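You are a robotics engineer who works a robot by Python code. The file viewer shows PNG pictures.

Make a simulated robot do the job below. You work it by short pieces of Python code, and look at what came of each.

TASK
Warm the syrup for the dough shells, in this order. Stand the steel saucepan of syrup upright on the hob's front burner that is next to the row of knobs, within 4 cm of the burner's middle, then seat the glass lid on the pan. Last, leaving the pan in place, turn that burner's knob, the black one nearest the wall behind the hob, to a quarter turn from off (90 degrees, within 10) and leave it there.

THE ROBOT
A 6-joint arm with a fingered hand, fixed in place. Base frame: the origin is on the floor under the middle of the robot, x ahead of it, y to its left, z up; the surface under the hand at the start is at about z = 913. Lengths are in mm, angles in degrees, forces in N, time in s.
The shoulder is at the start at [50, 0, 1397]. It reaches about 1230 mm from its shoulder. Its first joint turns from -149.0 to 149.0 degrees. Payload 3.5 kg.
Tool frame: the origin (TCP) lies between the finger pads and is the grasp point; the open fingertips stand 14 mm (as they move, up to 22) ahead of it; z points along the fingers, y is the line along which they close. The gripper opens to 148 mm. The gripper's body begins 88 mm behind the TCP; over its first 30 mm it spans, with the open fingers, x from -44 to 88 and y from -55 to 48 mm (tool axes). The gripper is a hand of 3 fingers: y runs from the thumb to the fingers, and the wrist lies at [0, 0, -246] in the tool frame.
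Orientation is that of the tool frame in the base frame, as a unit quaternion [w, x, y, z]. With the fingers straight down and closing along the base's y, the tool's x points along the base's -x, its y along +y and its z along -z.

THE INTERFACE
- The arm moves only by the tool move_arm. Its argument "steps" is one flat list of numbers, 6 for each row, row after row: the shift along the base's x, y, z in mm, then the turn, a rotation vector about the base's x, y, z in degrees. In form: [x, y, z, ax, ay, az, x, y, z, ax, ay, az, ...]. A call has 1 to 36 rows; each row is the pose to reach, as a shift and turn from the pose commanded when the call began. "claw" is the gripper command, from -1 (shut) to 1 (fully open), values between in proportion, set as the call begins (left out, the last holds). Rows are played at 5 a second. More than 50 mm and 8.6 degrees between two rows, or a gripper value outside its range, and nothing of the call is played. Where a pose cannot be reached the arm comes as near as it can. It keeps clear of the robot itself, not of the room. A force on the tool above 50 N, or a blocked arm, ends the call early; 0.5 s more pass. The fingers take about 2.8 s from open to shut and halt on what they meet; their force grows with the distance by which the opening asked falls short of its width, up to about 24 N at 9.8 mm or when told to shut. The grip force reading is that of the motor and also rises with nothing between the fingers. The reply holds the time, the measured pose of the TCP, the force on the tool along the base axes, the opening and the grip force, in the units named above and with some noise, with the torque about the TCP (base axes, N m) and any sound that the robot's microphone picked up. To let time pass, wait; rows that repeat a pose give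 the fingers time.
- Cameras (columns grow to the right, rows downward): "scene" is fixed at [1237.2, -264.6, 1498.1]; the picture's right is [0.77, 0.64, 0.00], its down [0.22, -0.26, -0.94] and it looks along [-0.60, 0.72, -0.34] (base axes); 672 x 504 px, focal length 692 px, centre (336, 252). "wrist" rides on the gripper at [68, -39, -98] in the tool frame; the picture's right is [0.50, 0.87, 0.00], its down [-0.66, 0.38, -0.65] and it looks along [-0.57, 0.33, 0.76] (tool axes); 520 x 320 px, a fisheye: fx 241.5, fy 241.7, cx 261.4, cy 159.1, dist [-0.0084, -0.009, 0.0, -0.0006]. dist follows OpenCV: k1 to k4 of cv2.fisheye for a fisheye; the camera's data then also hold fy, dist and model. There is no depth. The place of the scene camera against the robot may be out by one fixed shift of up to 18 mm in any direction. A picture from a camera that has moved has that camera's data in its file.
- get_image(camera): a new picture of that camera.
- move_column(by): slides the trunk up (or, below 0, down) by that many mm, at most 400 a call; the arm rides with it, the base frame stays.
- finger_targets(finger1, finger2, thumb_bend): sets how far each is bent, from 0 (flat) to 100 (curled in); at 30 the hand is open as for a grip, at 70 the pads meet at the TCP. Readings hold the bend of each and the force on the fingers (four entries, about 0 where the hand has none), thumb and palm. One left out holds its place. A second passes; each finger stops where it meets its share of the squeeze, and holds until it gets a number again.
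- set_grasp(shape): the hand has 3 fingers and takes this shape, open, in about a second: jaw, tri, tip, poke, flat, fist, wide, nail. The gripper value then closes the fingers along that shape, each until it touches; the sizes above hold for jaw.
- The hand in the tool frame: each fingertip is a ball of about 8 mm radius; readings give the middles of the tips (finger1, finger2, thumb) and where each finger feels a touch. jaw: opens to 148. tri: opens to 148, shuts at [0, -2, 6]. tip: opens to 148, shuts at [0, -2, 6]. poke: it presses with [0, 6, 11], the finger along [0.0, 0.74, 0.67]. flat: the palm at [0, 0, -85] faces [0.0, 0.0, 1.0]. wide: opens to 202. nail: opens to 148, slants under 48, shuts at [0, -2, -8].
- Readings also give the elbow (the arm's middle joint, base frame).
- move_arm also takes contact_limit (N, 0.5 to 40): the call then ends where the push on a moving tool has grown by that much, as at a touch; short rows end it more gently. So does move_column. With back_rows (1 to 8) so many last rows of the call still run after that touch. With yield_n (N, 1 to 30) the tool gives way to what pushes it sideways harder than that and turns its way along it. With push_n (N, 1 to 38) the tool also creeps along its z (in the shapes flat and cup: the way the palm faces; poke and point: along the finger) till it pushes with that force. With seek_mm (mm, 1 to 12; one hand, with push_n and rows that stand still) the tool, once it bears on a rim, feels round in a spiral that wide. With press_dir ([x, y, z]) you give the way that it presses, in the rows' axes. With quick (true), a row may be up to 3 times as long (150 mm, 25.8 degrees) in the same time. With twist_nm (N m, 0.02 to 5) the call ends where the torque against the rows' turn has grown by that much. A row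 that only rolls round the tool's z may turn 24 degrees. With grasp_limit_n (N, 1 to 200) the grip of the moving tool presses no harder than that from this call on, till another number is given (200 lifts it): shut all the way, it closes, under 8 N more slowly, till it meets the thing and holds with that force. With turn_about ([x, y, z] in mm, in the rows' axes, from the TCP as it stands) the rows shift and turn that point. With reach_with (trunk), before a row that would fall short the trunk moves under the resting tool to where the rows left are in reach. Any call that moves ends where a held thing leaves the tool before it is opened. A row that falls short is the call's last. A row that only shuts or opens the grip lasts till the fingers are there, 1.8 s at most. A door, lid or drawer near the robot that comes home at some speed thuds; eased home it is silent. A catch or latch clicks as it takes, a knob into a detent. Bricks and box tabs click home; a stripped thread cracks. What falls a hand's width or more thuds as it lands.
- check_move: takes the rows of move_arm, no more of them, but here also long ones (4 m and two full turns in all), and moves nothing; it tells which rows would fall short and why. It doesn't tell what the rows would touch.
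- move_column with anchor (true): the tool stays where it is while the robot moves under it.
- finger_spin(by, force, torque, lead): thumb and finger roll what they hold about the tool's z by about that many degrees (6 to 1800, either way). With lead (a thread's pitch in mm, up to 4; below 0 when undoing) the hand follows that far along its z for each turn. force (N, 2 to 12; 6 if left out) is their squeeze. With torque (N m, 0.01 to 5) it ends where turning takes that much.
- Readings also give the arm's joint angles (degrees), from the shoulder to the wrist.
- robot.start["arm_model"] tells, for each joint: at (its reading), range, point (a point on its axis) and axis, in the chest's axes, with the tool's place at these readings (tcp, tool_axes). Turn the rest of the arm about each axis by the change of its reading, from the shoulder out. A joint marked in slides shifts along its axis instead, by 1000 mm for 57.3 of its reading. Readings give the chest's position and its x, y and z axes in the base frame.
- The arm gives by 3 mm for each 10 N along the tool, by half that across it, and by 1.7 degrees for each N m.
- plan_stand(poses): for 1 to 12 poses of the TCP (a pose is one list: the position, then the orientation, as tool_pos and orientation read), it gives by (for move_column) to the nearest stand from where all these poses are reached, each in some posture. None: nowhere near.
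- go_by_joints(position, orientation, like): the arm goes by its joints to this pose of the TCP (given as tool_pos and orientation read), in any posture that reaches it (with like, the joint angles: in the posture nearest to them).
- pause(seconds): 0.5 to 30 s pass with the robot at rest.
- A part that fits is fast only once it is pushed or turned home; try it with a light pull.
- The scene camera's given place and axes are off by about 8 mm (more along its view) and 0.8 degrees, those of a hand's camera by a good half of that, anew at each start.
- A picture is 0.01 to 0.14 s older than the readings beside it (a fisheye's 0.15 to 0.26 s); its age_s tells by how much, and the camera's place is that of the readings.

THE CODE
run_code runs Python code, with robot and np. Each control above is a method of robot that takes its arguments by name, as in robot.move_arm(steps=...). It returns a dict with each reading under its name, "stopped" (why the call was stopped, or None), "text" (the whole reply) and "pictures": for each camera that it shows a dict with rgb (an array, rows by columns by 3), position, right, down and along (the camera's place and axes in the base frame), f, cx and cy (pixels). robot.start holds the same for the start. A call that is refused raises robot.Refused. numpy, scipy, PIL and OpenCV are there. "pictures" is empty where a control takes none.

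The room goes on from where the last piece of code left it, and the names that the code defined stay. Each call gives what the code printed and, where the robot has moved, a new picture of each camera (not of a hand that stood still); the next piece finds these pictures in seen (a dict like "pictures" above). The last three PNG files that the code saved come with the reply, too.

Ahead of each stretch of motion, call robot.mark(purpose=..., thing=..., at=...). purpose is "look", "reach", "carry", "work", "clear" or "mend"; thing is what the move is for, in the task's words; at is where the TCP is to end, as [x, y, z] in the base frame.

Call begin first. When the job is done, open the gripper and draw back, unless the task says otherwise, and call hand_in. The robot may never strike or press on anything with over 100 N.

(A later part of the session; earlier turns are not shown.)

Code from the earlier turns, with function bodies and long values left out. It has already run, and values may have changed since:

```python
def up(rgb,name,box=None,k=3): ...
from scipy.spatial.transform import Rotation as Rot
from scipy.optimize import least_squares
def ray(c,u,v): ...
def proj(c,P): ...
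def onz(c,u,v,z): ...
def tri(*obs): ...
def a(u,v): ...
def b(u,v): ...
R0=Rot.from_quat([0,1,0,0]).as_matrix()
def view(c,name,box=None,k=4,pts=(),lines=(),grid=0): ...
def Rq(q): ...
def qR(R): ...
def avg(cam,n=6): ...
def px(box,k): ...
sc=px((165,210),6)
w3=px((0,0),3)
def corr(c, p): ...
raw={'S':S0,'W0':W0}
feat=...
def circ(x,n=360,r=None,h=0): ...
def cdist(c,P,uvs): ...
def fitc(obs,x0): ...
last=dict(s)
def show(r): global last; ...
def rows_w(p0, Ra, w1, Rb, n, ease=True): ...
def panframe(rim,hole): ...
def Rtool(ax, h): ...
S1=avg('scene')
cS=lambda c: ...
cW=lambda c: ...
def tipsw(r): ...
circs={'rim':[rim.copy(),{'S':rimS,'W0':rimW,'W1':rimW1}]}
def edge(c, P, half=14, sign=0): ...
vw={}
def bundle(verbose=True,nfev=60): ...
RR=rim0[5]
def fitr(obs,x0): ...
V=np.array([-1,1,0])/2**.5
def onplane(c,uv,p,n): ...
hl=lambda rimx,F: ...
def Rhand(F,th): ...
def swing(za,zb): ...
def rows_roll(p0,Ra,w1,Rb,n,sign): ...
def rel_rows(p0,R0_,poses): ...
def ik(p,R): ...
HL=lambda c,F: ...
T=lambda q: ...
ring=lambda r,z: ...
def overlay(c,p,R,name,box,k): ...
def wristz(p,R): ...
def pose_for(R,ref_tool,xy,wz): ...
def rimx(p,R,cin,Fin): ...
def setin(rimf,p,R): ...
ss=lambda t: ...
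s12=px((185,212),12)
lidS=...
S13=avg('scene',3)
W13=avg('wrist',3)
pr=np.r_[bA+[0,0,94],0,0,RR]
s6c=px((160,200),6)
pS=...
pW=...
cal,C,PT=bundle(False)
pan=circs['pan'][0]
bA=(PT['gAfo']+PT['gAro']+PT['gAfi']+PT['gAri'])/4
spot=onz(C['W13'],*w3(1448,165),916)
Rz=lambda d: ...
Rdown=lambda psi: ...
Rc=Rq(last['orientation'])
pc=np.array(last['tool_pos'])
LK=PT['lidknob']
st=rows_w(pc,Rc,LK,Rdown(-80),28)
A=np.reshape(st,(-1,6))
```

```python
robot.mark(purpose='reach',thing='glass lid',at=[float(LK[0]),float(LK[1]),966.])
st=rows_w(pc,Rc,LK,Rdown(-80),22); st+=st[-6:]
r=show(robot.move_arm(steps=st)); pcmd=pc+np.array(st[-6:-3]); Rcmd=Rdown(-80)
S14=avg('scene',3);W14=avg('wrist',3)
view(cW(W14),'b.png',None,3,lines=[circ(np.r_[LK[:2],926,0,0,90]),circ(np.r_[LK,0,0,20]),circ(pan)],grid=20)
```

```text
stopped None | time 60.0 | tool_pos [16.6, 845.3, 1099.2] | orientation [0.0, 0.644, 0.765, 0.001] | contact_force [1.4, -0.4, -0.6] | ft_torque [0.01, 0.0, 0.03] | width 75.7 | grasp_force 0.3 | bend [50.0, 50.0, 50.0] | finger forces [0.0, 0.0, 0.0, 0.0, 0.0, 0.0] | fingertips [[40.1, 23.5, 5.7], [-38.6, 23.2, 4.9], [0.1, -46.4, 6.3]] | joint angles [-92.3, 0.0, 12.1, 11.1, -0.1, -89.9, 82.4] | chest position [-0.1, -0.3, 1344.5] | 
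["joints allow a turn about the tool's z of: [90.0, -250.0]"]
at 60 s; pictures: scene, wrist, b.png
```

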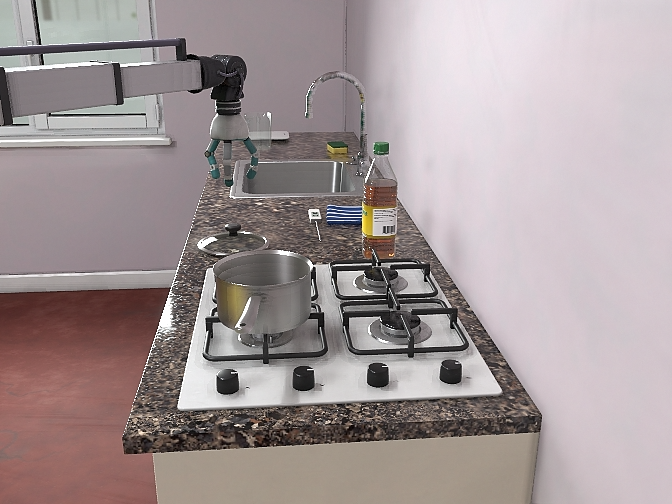

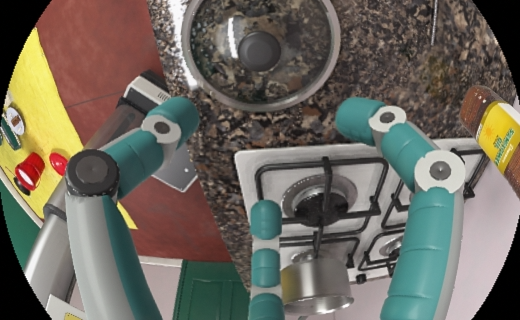

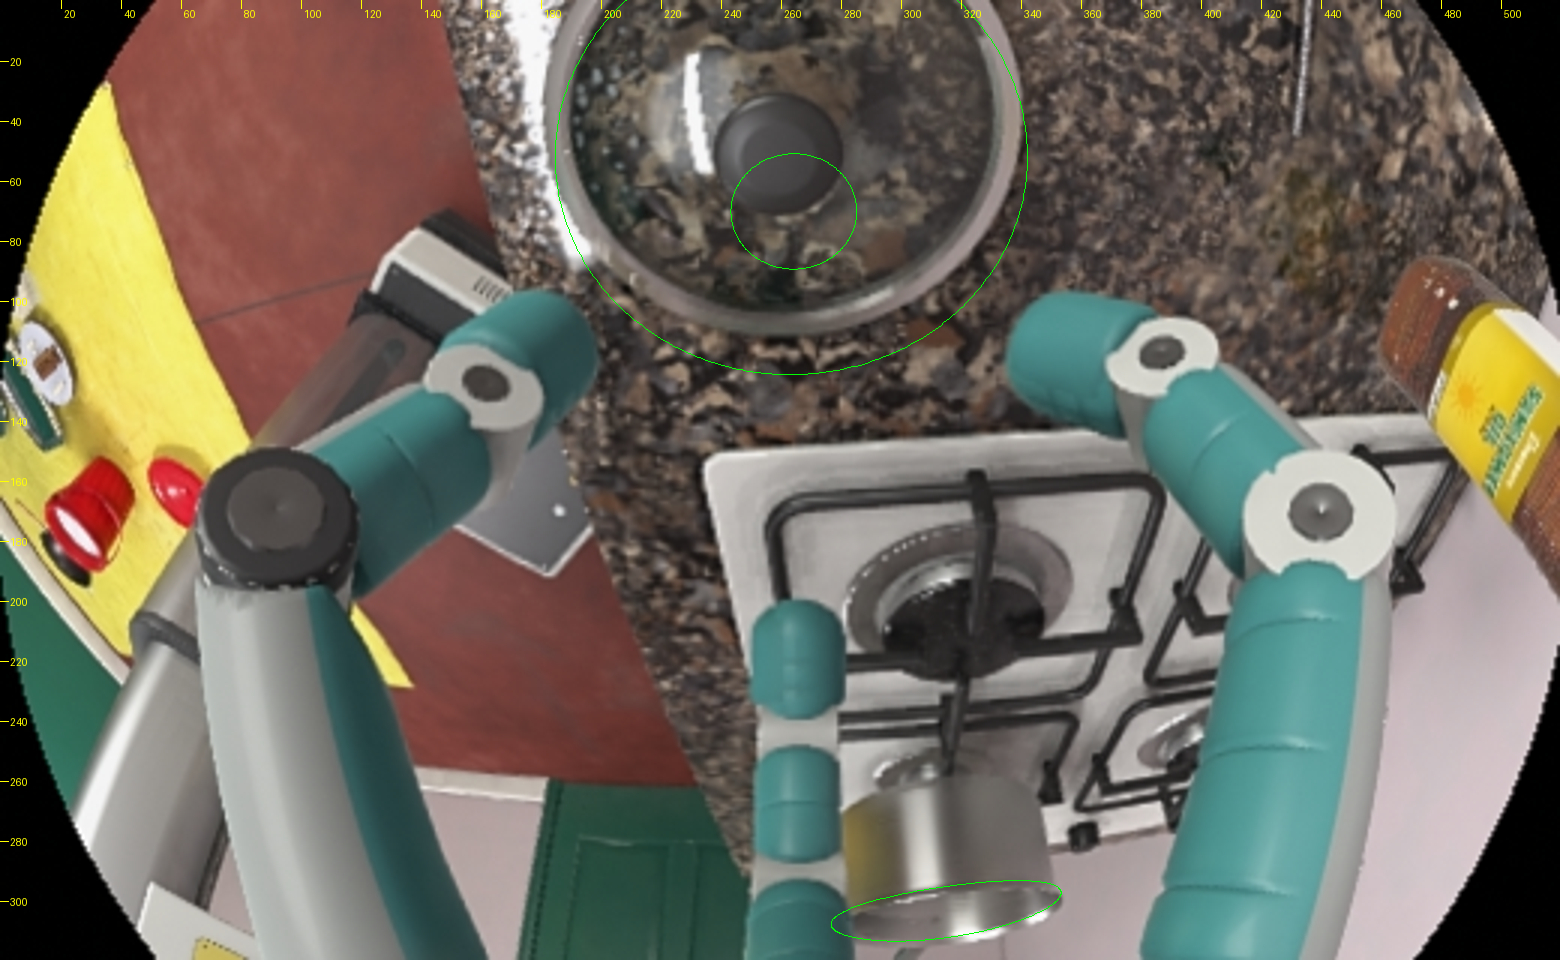

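```python
view(cW(W14),'b.png',(170,0,350,125),8,grid=10)
view(cW(W14),'a.png',(225,135,405,320),7,pts=[PT[k] for k in('gBri','gBro','gBni','gBno')],grid=10)
```

```text
at 60 s; pictures: b.png, a.png
```

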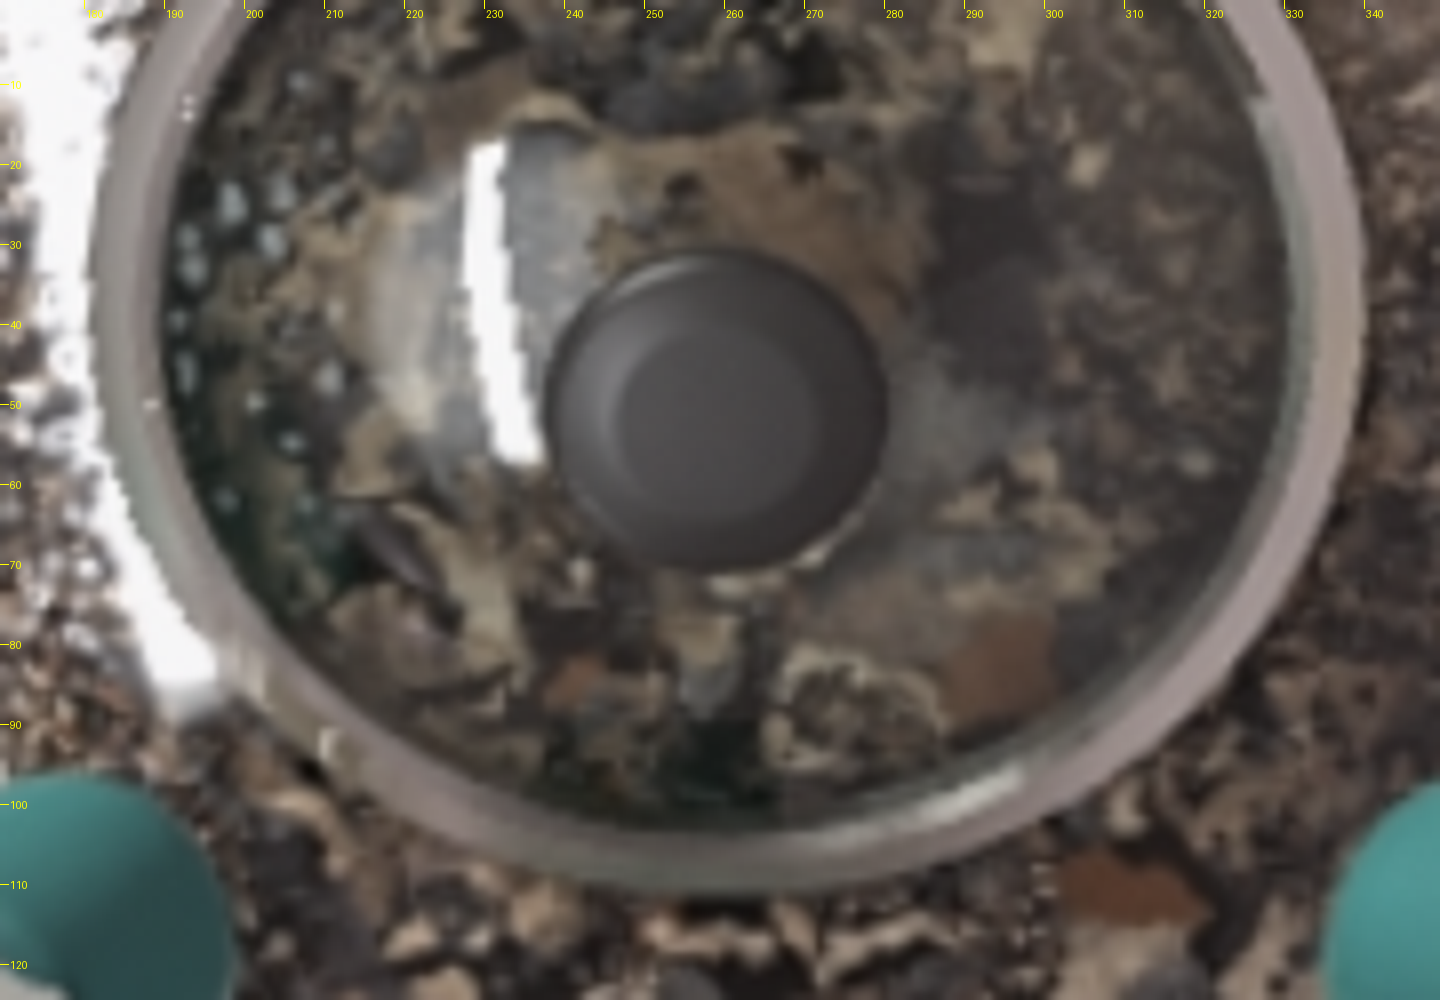

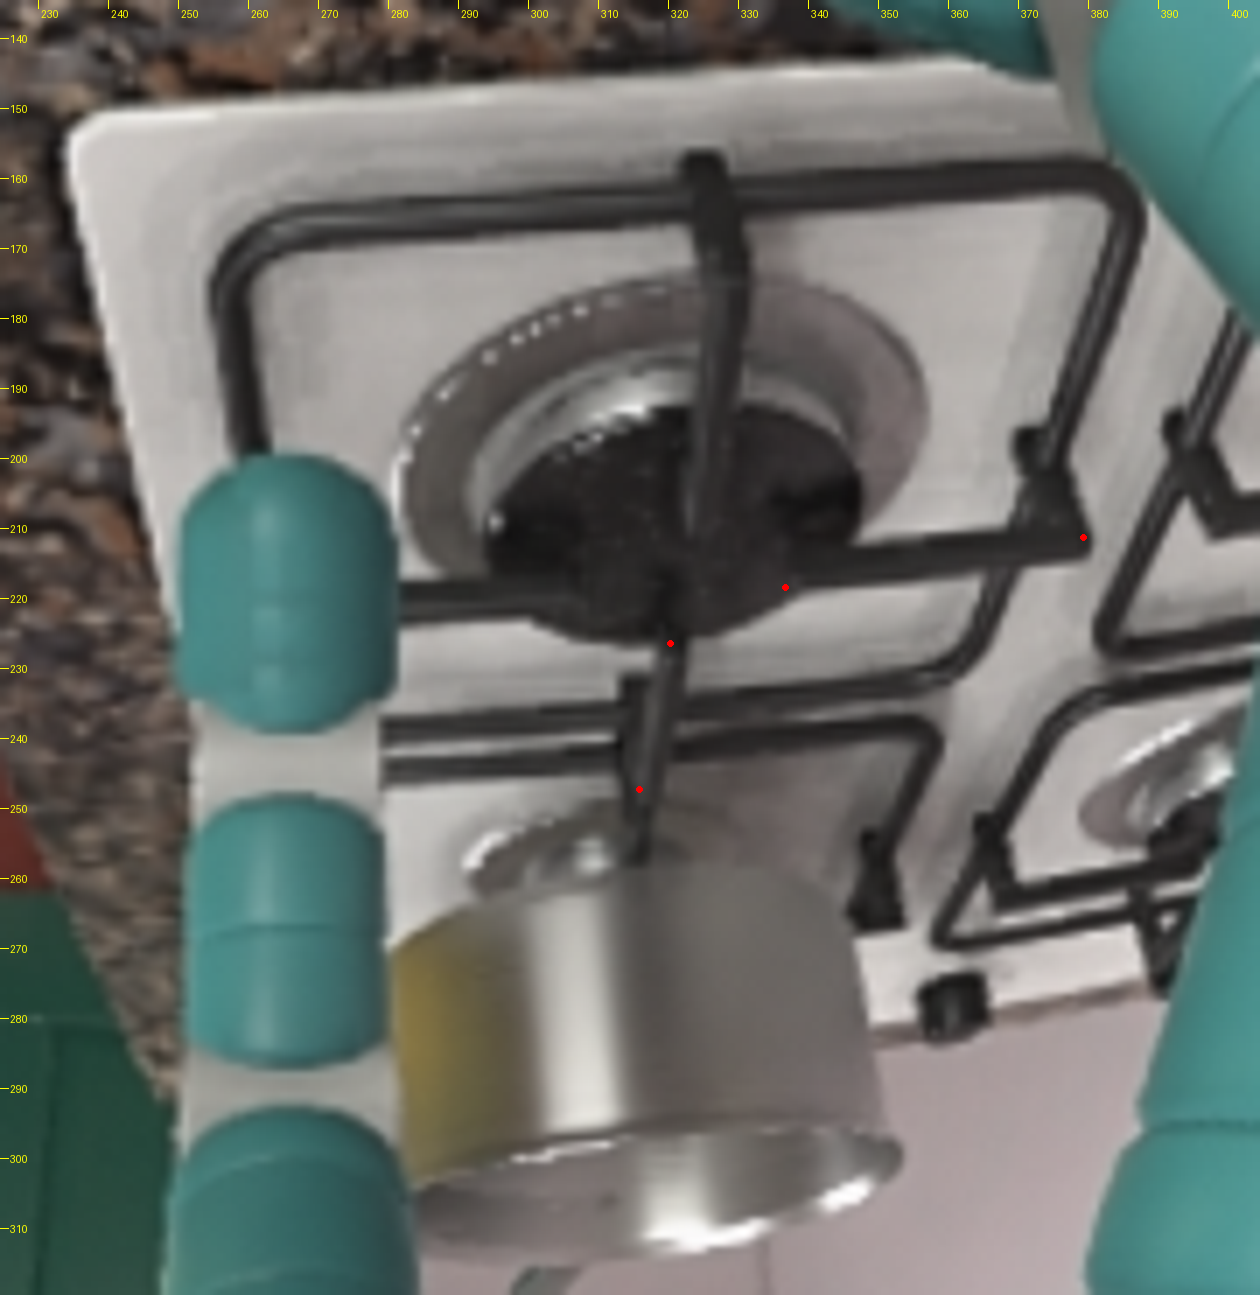

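```python
w8=px((170,0),8); w7b=px((225,135),7)
raw['W14']=W14
lidW=[w8(*p) for p in [(160,5),(110,130),(88,290),(100,440),(150,580),(240,710),(400,818),(560,880),(720,897),(880,880),(1050,818),(1200,705),(1305,565),(1358,410),(1365,270),(1340,130),(1290,5)]]
lkW=[w8(*p) for p in [(543,415),(585,305),(715,249),(845,305),(888,410),(845,520),(715,573),(590,525)]]
circs['lid']=[np.array([0,860,921,0,0,91.]),{'S':lidS,'W14':lidW},.003]
feat['lidknob']['W14']=w8(716,412)
feat['lidtop']={'S':s12(580,153),'W14':w8(718,424)}
feat['gBro']['W14']=w7b(1090,545); feat['gAro']['W14']=w7b(903,925); feat['gCfo']['W14']=w7b(1000,905)
circs['pan'][1]['W14']=[w7b(*p) for p in [(430,1187),(520,1158),(620,1138),(780,1122),(870,1128),(903,1160),(860,1203),(780,1230),(680,1250),(560,1260),(450,1250)]]
cal,C,PT=bundle(False); pan=circs['pan'][0]; lid=circs['lid'][0]
bA=(PT['gAfo']+PT['gAro']+PT['gAfi']+PT['gAri'])/4; print('burner',bA)
for k in('lidknob','lidtop','gBro','gAro','gCfo'): print(k,PT[k],[(c,(proj(C[c],PT[k])[0]-uv).round(1)) for c,uv in feat[k].items()])
LK=PT['lidknob']; print('knob r',np.mean([np.linalg.norm(onz(C['W14'],*uv,LK[2])-LK) for uv in lkW]))
print([(y,onplane(C['S'],s12(577,y),LK,V)[2].round(1)) for y in(153,180,225,275)])
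```

```text
cal [10.72, -3.89, 0.55, -0.27, 0.54, 0.07, -2.49, -5.9, 4.53, -0.04, -0.22, 0.29, 6.4, 959.63, 948.14] cost 46.67080585031508 12
rim [699.628, 597.45, 1042.308, -0.053, -0.571, 88.827] sd [0.66, 1.083, 1.445, 0.008, 0.01, 0.397] 
rim5 [744.409, 686.964, 1038.2, 0.172, 0.196, 89.366] sd [0.775, 1.572, 1.676, 0.007, 0.006, 0.732] 
pan [420.01, 549.031, 1053.738, 0.0, -0.0, 89.321] sd [1.368, 1.384, 1.662, 0.003, 0.003, 0.561] 
lid [0.835, 857.117, 920.38, 0.001, 0.0, 91.701] sd [1.163, 1.401, 2.125, 0.003, 0.003, 0.647] 
burner [421.4 547.2 959.7]
lidknob [  0.2 856.9 963. ] [('S', array([-0.3,  0.4])), ('W13', array([-0.7,  0.1])), ('W14', array([ 0.2, -0. ]))]
lidtop [  0.3 857.2 969.3] [('S', array([-0.5,  0. ])), ('W14', array([ 0.2, -0. ]))]
gBro [332.9 789.3 959.6] [('S', array([ 0.3, -0.3])), ('W0', array([-0.2, -0.5])), ('W14', array([0. , 0.1]))]
gAro [496.7 622.8 959.9] [('S', array([0.1, 0.2])), ('W0', array([ 0.1, -0. ])), ('W13', array([ 0.1, -0. ])), ('W14', array([-0.2, -0.4]))]
gCfo [522.2 647.9 959.6] [('S', array([0.3, 0.6])), ('W0', array([0.7, 0.3])), ('W14', array([-1.2,  0.2]))]
knob r 20.56286908697061
[(153, np.float64(969.4)), (180, np.float64(963.5)), (225, np.float64(953.6)), (275, np.float64(942.6))]
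at 60 s; pictures: none, as the robot has not moved
```

```python
robot.mark(purpose='reach',thing='glass lid',at=[0.4,857.,964.])
d=np.array([0.4,857.,0])-[pcmd[0],pcmd[1],0]
r=show(robot.move_arm(steps=list(d*.5)+[0,0,0]+list(d)+[0,0,0])); pcmd=pcmd+d
r=show(robot.move_column(by=-134.5))
S15=avg('scene',2);W15=avg('wrist',2)
view(cW(W15),'b.png',None,3,lines=[circ(lid),circ(np.r_[LK,0,0,20.5])],pts=tipsw(last),grid=20)
view(cS(S15),'a.png',(180,170,290,270),10,pts=tipsw(last),grid=10)
```

```text
stopped None | time 60.8 | tool_pos [0.7, 857.1, 1099.6] | orientation [0.001, 0.644, 0.765, 0.0] | contact_force [-1.0, 0.0, -0.1] | ft_torque [0.03, 0.0, 0.01] | width 75.7 | grasp_force 0.0 | bend [50.0, 50.0, 50.0] | finger forces [0.0, 0.0, 0.0, 0.0, 0.0, 0.0] | fingertips [[40.1, 23.5, 5.7], [-38.6, 23.2, 4.9], [0.1, -46.4, 6.3]] | joint angles [-93.3, 0.0, 12.4, 11.5, -0.1, -89.9, 83.5] | chest position [-0.1, -0.3, 1344.5] | 
["joints allow a turn about the tool's z of: [90.0, -250.0]"]
stopped None | time 62.9 | tool_pos [1.6, 856.9, 963.9] | orientation [0.0, 0.644, 0.765, 0.001] | contact_force [-0.7, 0.5, 0.0] | ft_torque [0.0, 0.02, -0.02] | width 75.7 | grasp_force 0.1 | bend [50.0, 50.0, 50.0] | finger forces [0.0, 0.1, 0.0, 0.0, 0.0, 0.0] | fingertips [[40.1, 23.5, 5.7], [-38.6, 23.2, 4.9], [0.1, -46.4, 6.3]] | joint angles [-93.3, 0.0, 12.4, 11.5, -0.1, -89.9, 83.5] | chest position [0.2, -0.2, 1209.6] | 
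[]
at 63 s; pictures: scene, wrist, b.png, a.png
```

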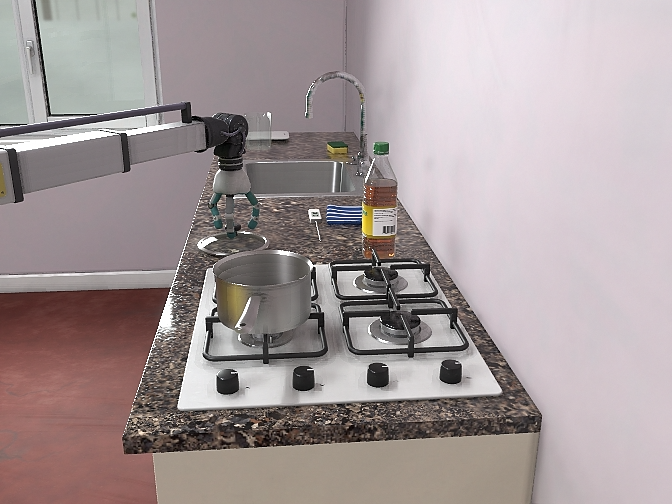

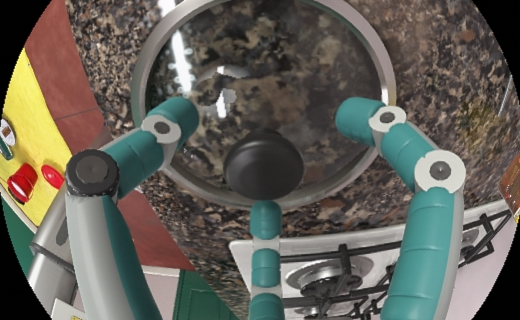

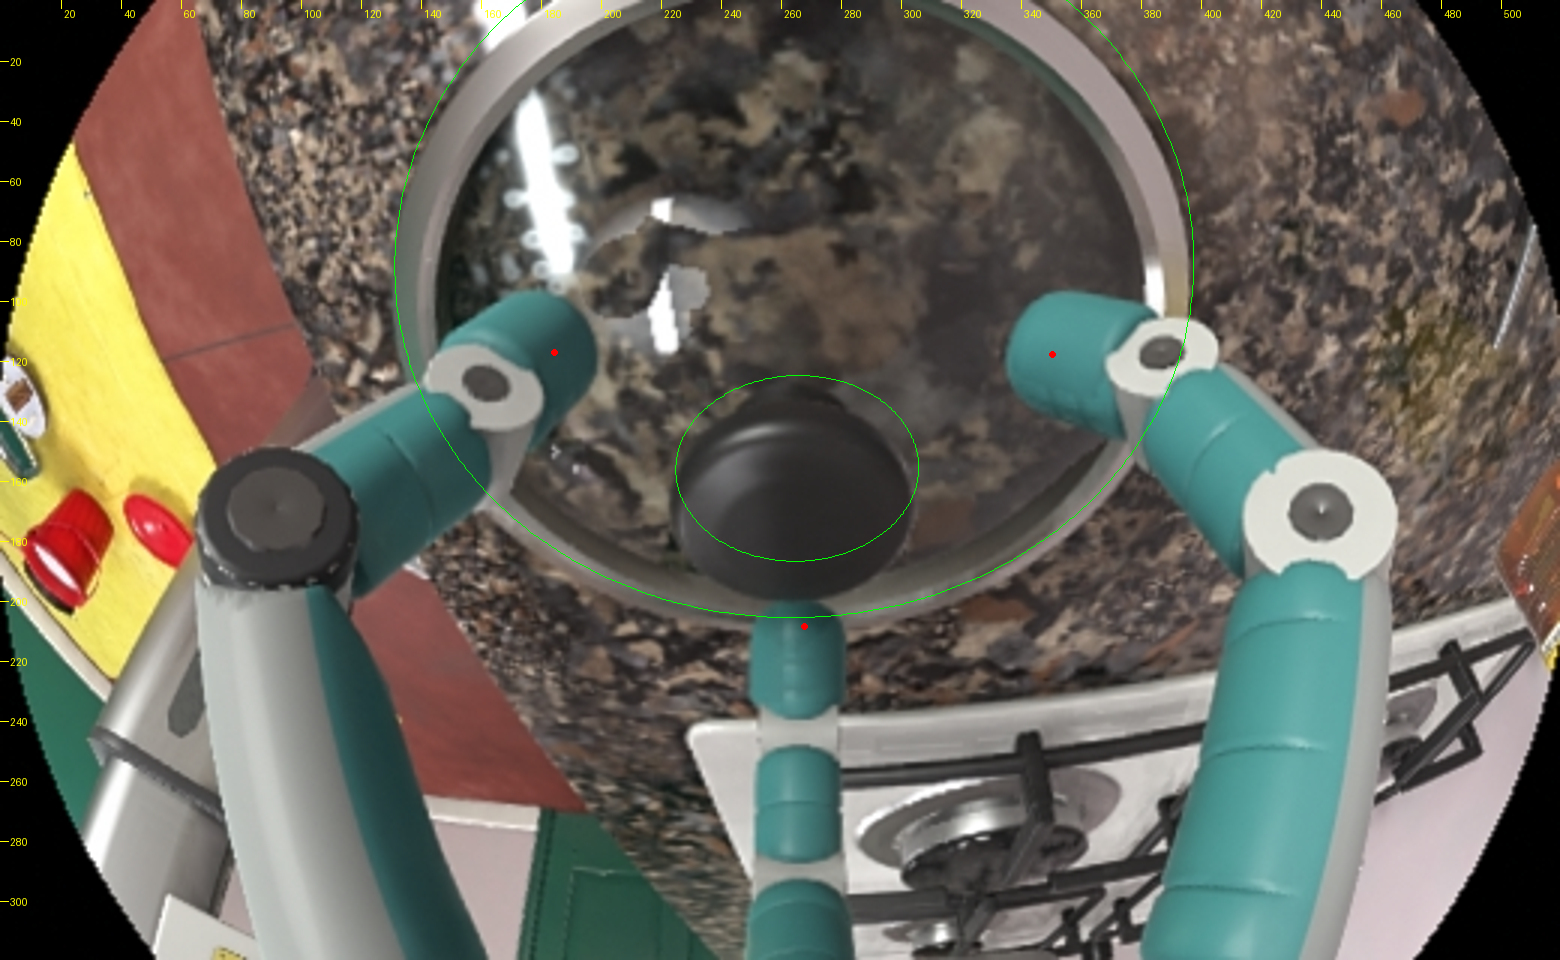

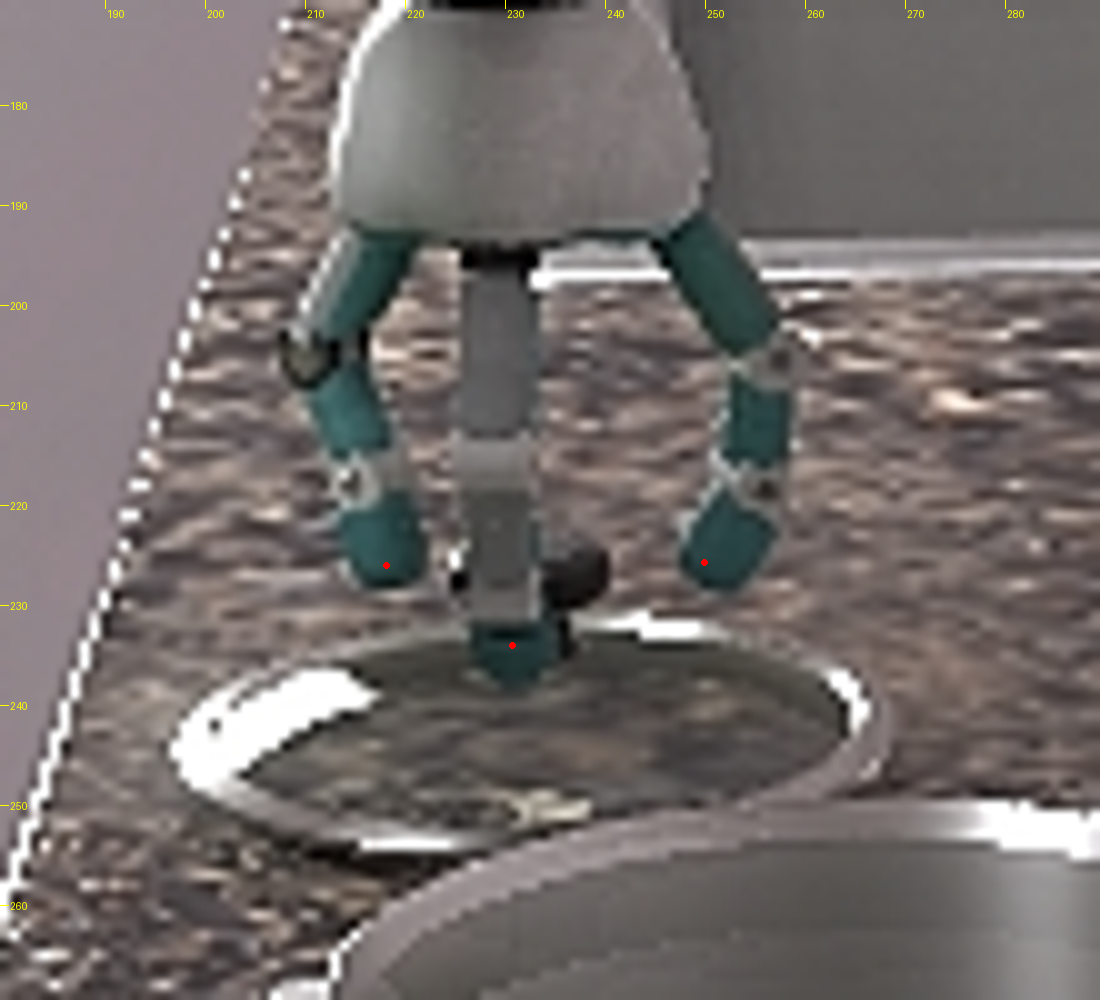

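```python
r=show(robot.pause(seconds=0.5))
W15=avg('wrist',3); print(W15['position'],W14['position'])
view(cW(W15),'b.png',(120,0,420,260),5,lines=[circ(lid),circ(np.r_[LK,0,0,20.5])],pts=tipsw(last),grid=20)
```

```text
stopped None | time 63.4 | tool_pos [1.6, 857.0, 963.9] | orientation [0.0, 0.644, 0.765, 0.001] | contact_force [0.8, -0.3, -0.3] | ft_torque [0.0, -0.01, -0.01] | width 75.7 | grasp_force 0.1 | bend [50.0, 50.0, 50.0] | finger forces [0.0, 0.1, 0.0, 0.0, 0.0, 0.1] | fingertips [[40.1, 23.5, 5.7], [-38.6, 23.2, 4.9], [0.1, -46.4, 6.3]] | joint angles [-93.3, 0.0, 12.4, 11.5, -0.1, -89.9, 83.5] | chest position [0.2, -0.1, 1209.6] | 
['mean force: [-0.24, -0.06, 0.11]']
[ -49.2  917.6 1062.3] [ -34.4  905.6 1197.9]
at 63 s; pictures: scene, wrist, b.png
```

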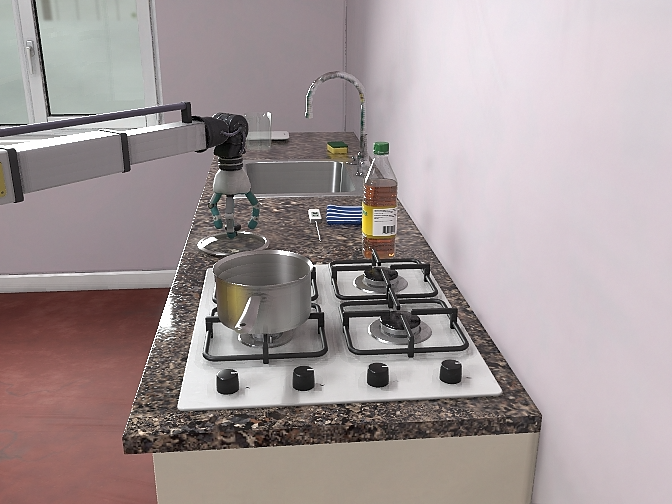

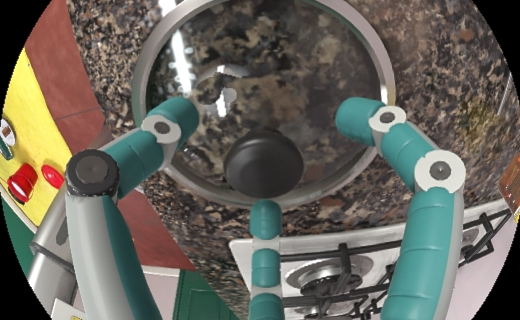

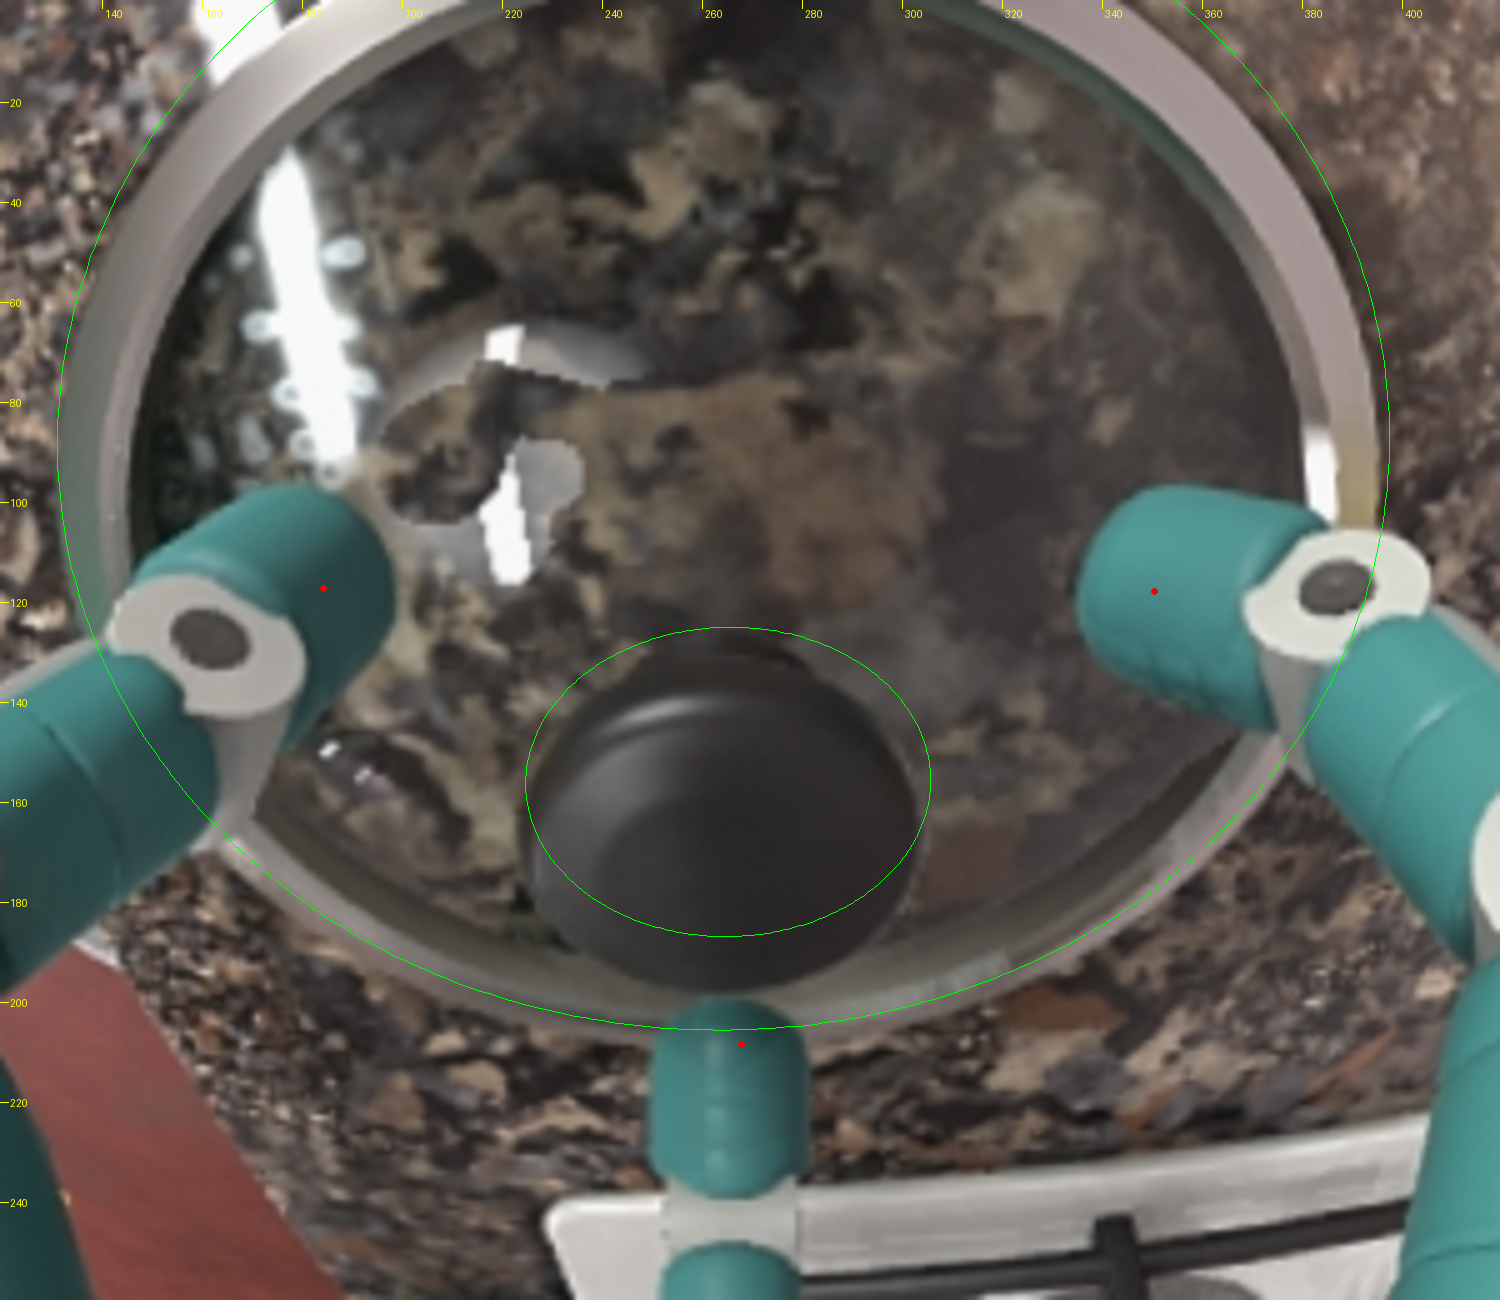

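```python
w5b=px((120,0),5); raw['W15']=W15
circs['lid'][1]['W15']=[w5b(*p) for p in [(215,85),(140,170),(80,290),(57,440),(65,560),(260,900),(400,980),(560,1030),(720,1042),(880,1025),(1040,965),(1180,870),(1378,480),(1365,340),(1320,210),(1250,100),(1150,5)]]
feat['lidknob']['W15']=w5b(721,826)
feat['hf']={'S':sc(250,352),'W14':w7b(75,125),'W15':w5b(552,1212)}
cal,C,PT=bundle(False); pan=circs['pan'][0]; lid=circs['lid'][0]
for k in('lidknob','lidtop','hf'): print(k,PT[k],[(c,(proj(C[c],PT[k])[0]-uv).round(1)) for c,uv in feat[k].items()])
print({k:v.round(2).tolist() for k,v in vw.items()})
```

```text
cal [11.23, -3.78, 1.46, -0.25, 0.51, 0.08, -2.5, -5.76, 4.51, -0.03, -0.19, 0.29, 6.72, 960.33, 948.67] cost 54.45661142243251 16
rim [699.492, 597.318, 1042.622, -0.052, -0.571, 88.71] sd [0.648, 1.064, 1.425, 0.008, 0.01, 0.39] 
rim5 [744.182, 686.637, 1038.552, 0.172, 0.197, 89.244] sd [0.758, 1.549, 1.657, 0.007, 0.006, 0.729] 
pan [420.568, 548.422, 1054.548, 0.0, -0.0, 89.066] sd [1.314, 1.321, 1.572, 0.003, 0.003, 0.539] 
lid [1.343, 855.592, 921.351, 0.002, 0.001, 91.259] sd [0.884, 0.973, 1.866, 0.004, 0.003, 0.594] 
lidknob [  0.5 855.8 964.7] [('S', array([-0.4,  0.1])), ('W13', array([-1.1,  0.2])), ('W14', array([0.2, 0.2])), ('W15', array([ 0. , -0.2]))]
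lidtop [  0.5 856.2 970.2] [('S', array([-0.7,  0. ])), ('W14', array([ 0.2, -0. ]))]
hf [ 75.2 706.5 916.5] [('S', array([1.1, 0. ])), ('W14', array([-0.3,  0.2])), ('W15', array([-0.1, -0.1]))]
{'W0': [0.05, 0.33, -0.04, -0.13, 0.02, -0.06], 'W1': [0.08, -0.44, -0.1, 0.1, -0.01, 0.2], 'W2': [-0.12, 0.23, 0.07, -0.01, 0.05, 0.01], 'W5': [-0.08, 0.02, -0.18, 0.02, 0.03, -0.11], 'W6': [-0.22, 0.07, -0.19, -0.38, 0.01, 0.06], 'W13': [0.11, -0.1, 0.3, -0.03, -0.05, -0.1], 'W14': [-0.02, 0.17, 0.66, 0.06, -0.3, 0.04], 'W15': [0.11, -0.58, -0.2, 0.14, 0.06, 0.05]}
at 63 s; pictures: none, as the robot has not moved
```

```python
r=show(robot.move_arm(steps=[0]*6*3,claw=-1,grasp_limit_n=13))
view(cW(avg('wrist',2)),'b.png',(120,0,420,260),4,lines=[circ(lid)],pts=tipsw(last),grid=20)
```

```text
stopped None | time 65.9 | tool_pos [1.7, 857.2, 963.6] | orientation [0.0, 0.644, 0.765, 0.001] | contact_force [-0.5, 0.1, 0.4] | ft_torque [0.02, -0.01, -0.01] | width 37.0 | grasp_force 9.4 | bend [63.0, 59.0, 60.0] | finger forces [4.5, 4.5, 0.1, 0.1, 4.8, 0.0] | fingertips [[18.3, 11.3, 5.0], [-24.9, 13.7, 5.5], [-0.3, -24.4, 4.6]] | joint angles [-93.3, 0.0, 12.4, 11.5, -0.1, -89.9, 83.4] | chest position [0.2, 0.2, 1209.6] | 
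['mean force: [0.14, -0.03, -0.01]', 'touch: [[13.9, 8.9, 4.6], [-20.1, 10.9, 3.7], [-0.7, -18.5, 4.6]]', "joints allow a turn about the tool's z of: [90.0, -250.0]"]
at 66 s; pictures: scene, wrist, b.png
```

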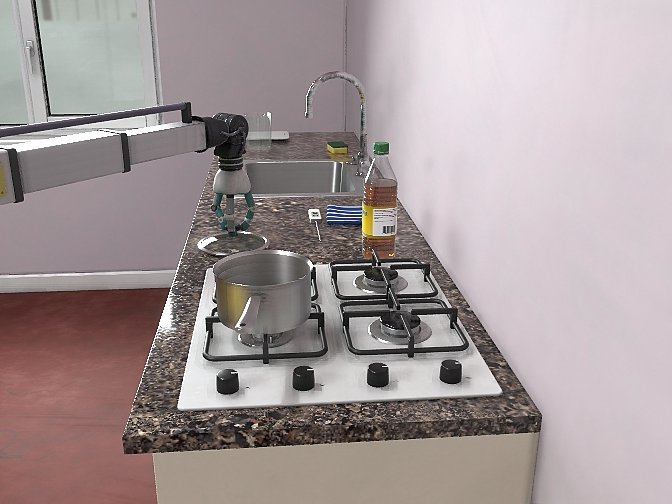

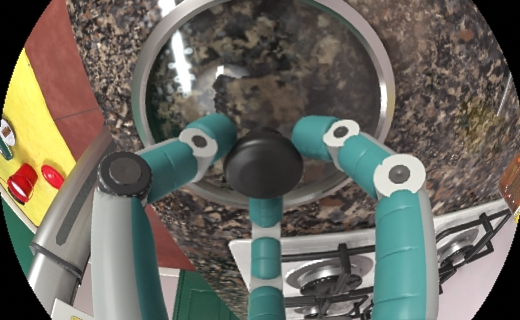

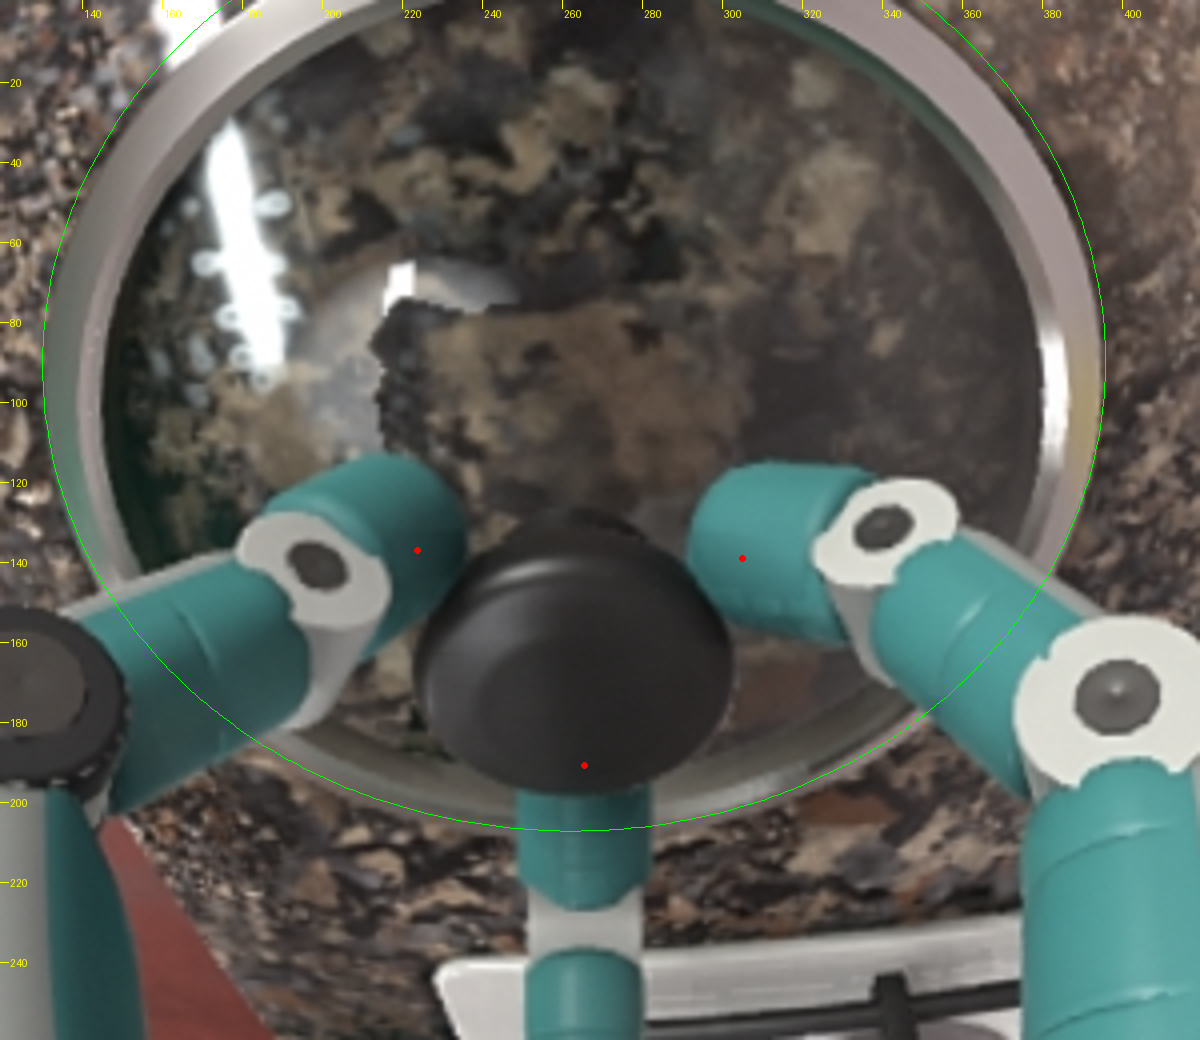

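```python
r=show(robot.move_arm(steps=[0]*6*3,claw=-1,grasp_limit_n=18))
robot.mark(purpose='carry',thing='glass lid',at=[420.,548.,1098.])
r=show(robot.move_column(by=10))
r=show(robot.pause(seconds=0.5))
W16=avg('wrist',2); S16=avg('scene',2)
view(cW(W16),'b.png',(120,0,420,260),4,lines=[circ(lid+[0,0,10,0,0,0])],pts=tipsw(last),grid=20)
view(cS(S16),'a.png',(180,170,290,270),10,lines=[circ(lid+[0,0,10,0,0,0])],pts=tipsw(last),grid=10)
```

```text
stopped None | time 66.6 | tool_pos [1.6, 857.2, 963.7] | orientation [0.0, 0.644, 0.765, 0.001] | contact_force [0.2, -0.4, -1.0] | ft_torque [-0.01, 0.04, -0.01] | width 36.3 | grasp_force 12.6 | bend [63.0, 59.0, 60.0] | finger forces [9.8, 10.3, 0.0, 0.0, 10.0, 0.1] | fingertips [[17.7, 11.0, 5.1], [-24.9, 13.7, 5.5], [0.5, -23.5, 4.5]] | joint angles [-93.3, 0.0, 12.4, 11.5, -0.1, -89.9, 83.4] | chest position [0.2, 0.1, 1209.6] | 
['mean force: [0.26, -0.07, -0.41]', 'touch: [[13.0, 9.2, 3.6], [-19.5, 11.2, 4.0], [-0.7, -18.8, 3.7]]', "joints allow a turn about the tool's z of: [90.0, -250.0]"]
stopped None | time 67.5 | tool_pos [2.4, 857.4, 974.2] | orientation [0.0, 0.644, 0.765, 0.001] | contact_force [0.3, 0.7, -2.4] | ft_torque [0.02, 0.01, 0.01] | width 35.8 | grasp_force 18.2 | bend [63.0, 60.0, 60.0] | finger forces [13.3, 13.9, 0.1, 0.0, 13.9, 0.0] | fingertips [[17.8, 10.3, 5.1], [-24.1, 14.2, 4.5], [0.5, -23.5, 4.5]] | joint angles [-93.3, 0.0, 12.4, 11.5, -0.1, -89.9, 83.5] | chest position [-0.4, 0.1, 1220.2] | 
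['touch: [[13.4, 8.1, 4.1], [-21.1, 10.8, 4.2], [-0.3, -19.5, 4.3]]']
stopped None | time 68.0 | tool_pos [2.6, 857.3, 974.1] | orientation [0.0, 0.644, 0.765, 0.001] | contact_force [0.1, 0.3, -3.6] | ft_torque [0.03, -0.01, -0.01] | width 35.8 | grasp_force 18.0 | bend [64.0, 60.0, 61.0] | finger forces [14.2, 14.7, 0.0, 0.0, 14.7, 0.1] | fingertips [[17.8, 10.3, 5.1], [-24.1, 14.2, 4.5], [0.5, -23.5, 4.5]] | joint angles [-93.3, 0.0, 12.4, 11.5, -0.1, -89.9, 83.5] | chest position [-0.4, 0.1, 1220.1] | 
['mean force: [0.31, 0.04, -2.81]', 'touch: [[13.9, 8.2, 3.9], [-19.6, 11.3, 4.1], [0.2, -18.9, 3.9]]']
at 68 s; pictures: scene, wrist, b.png, a.png
```

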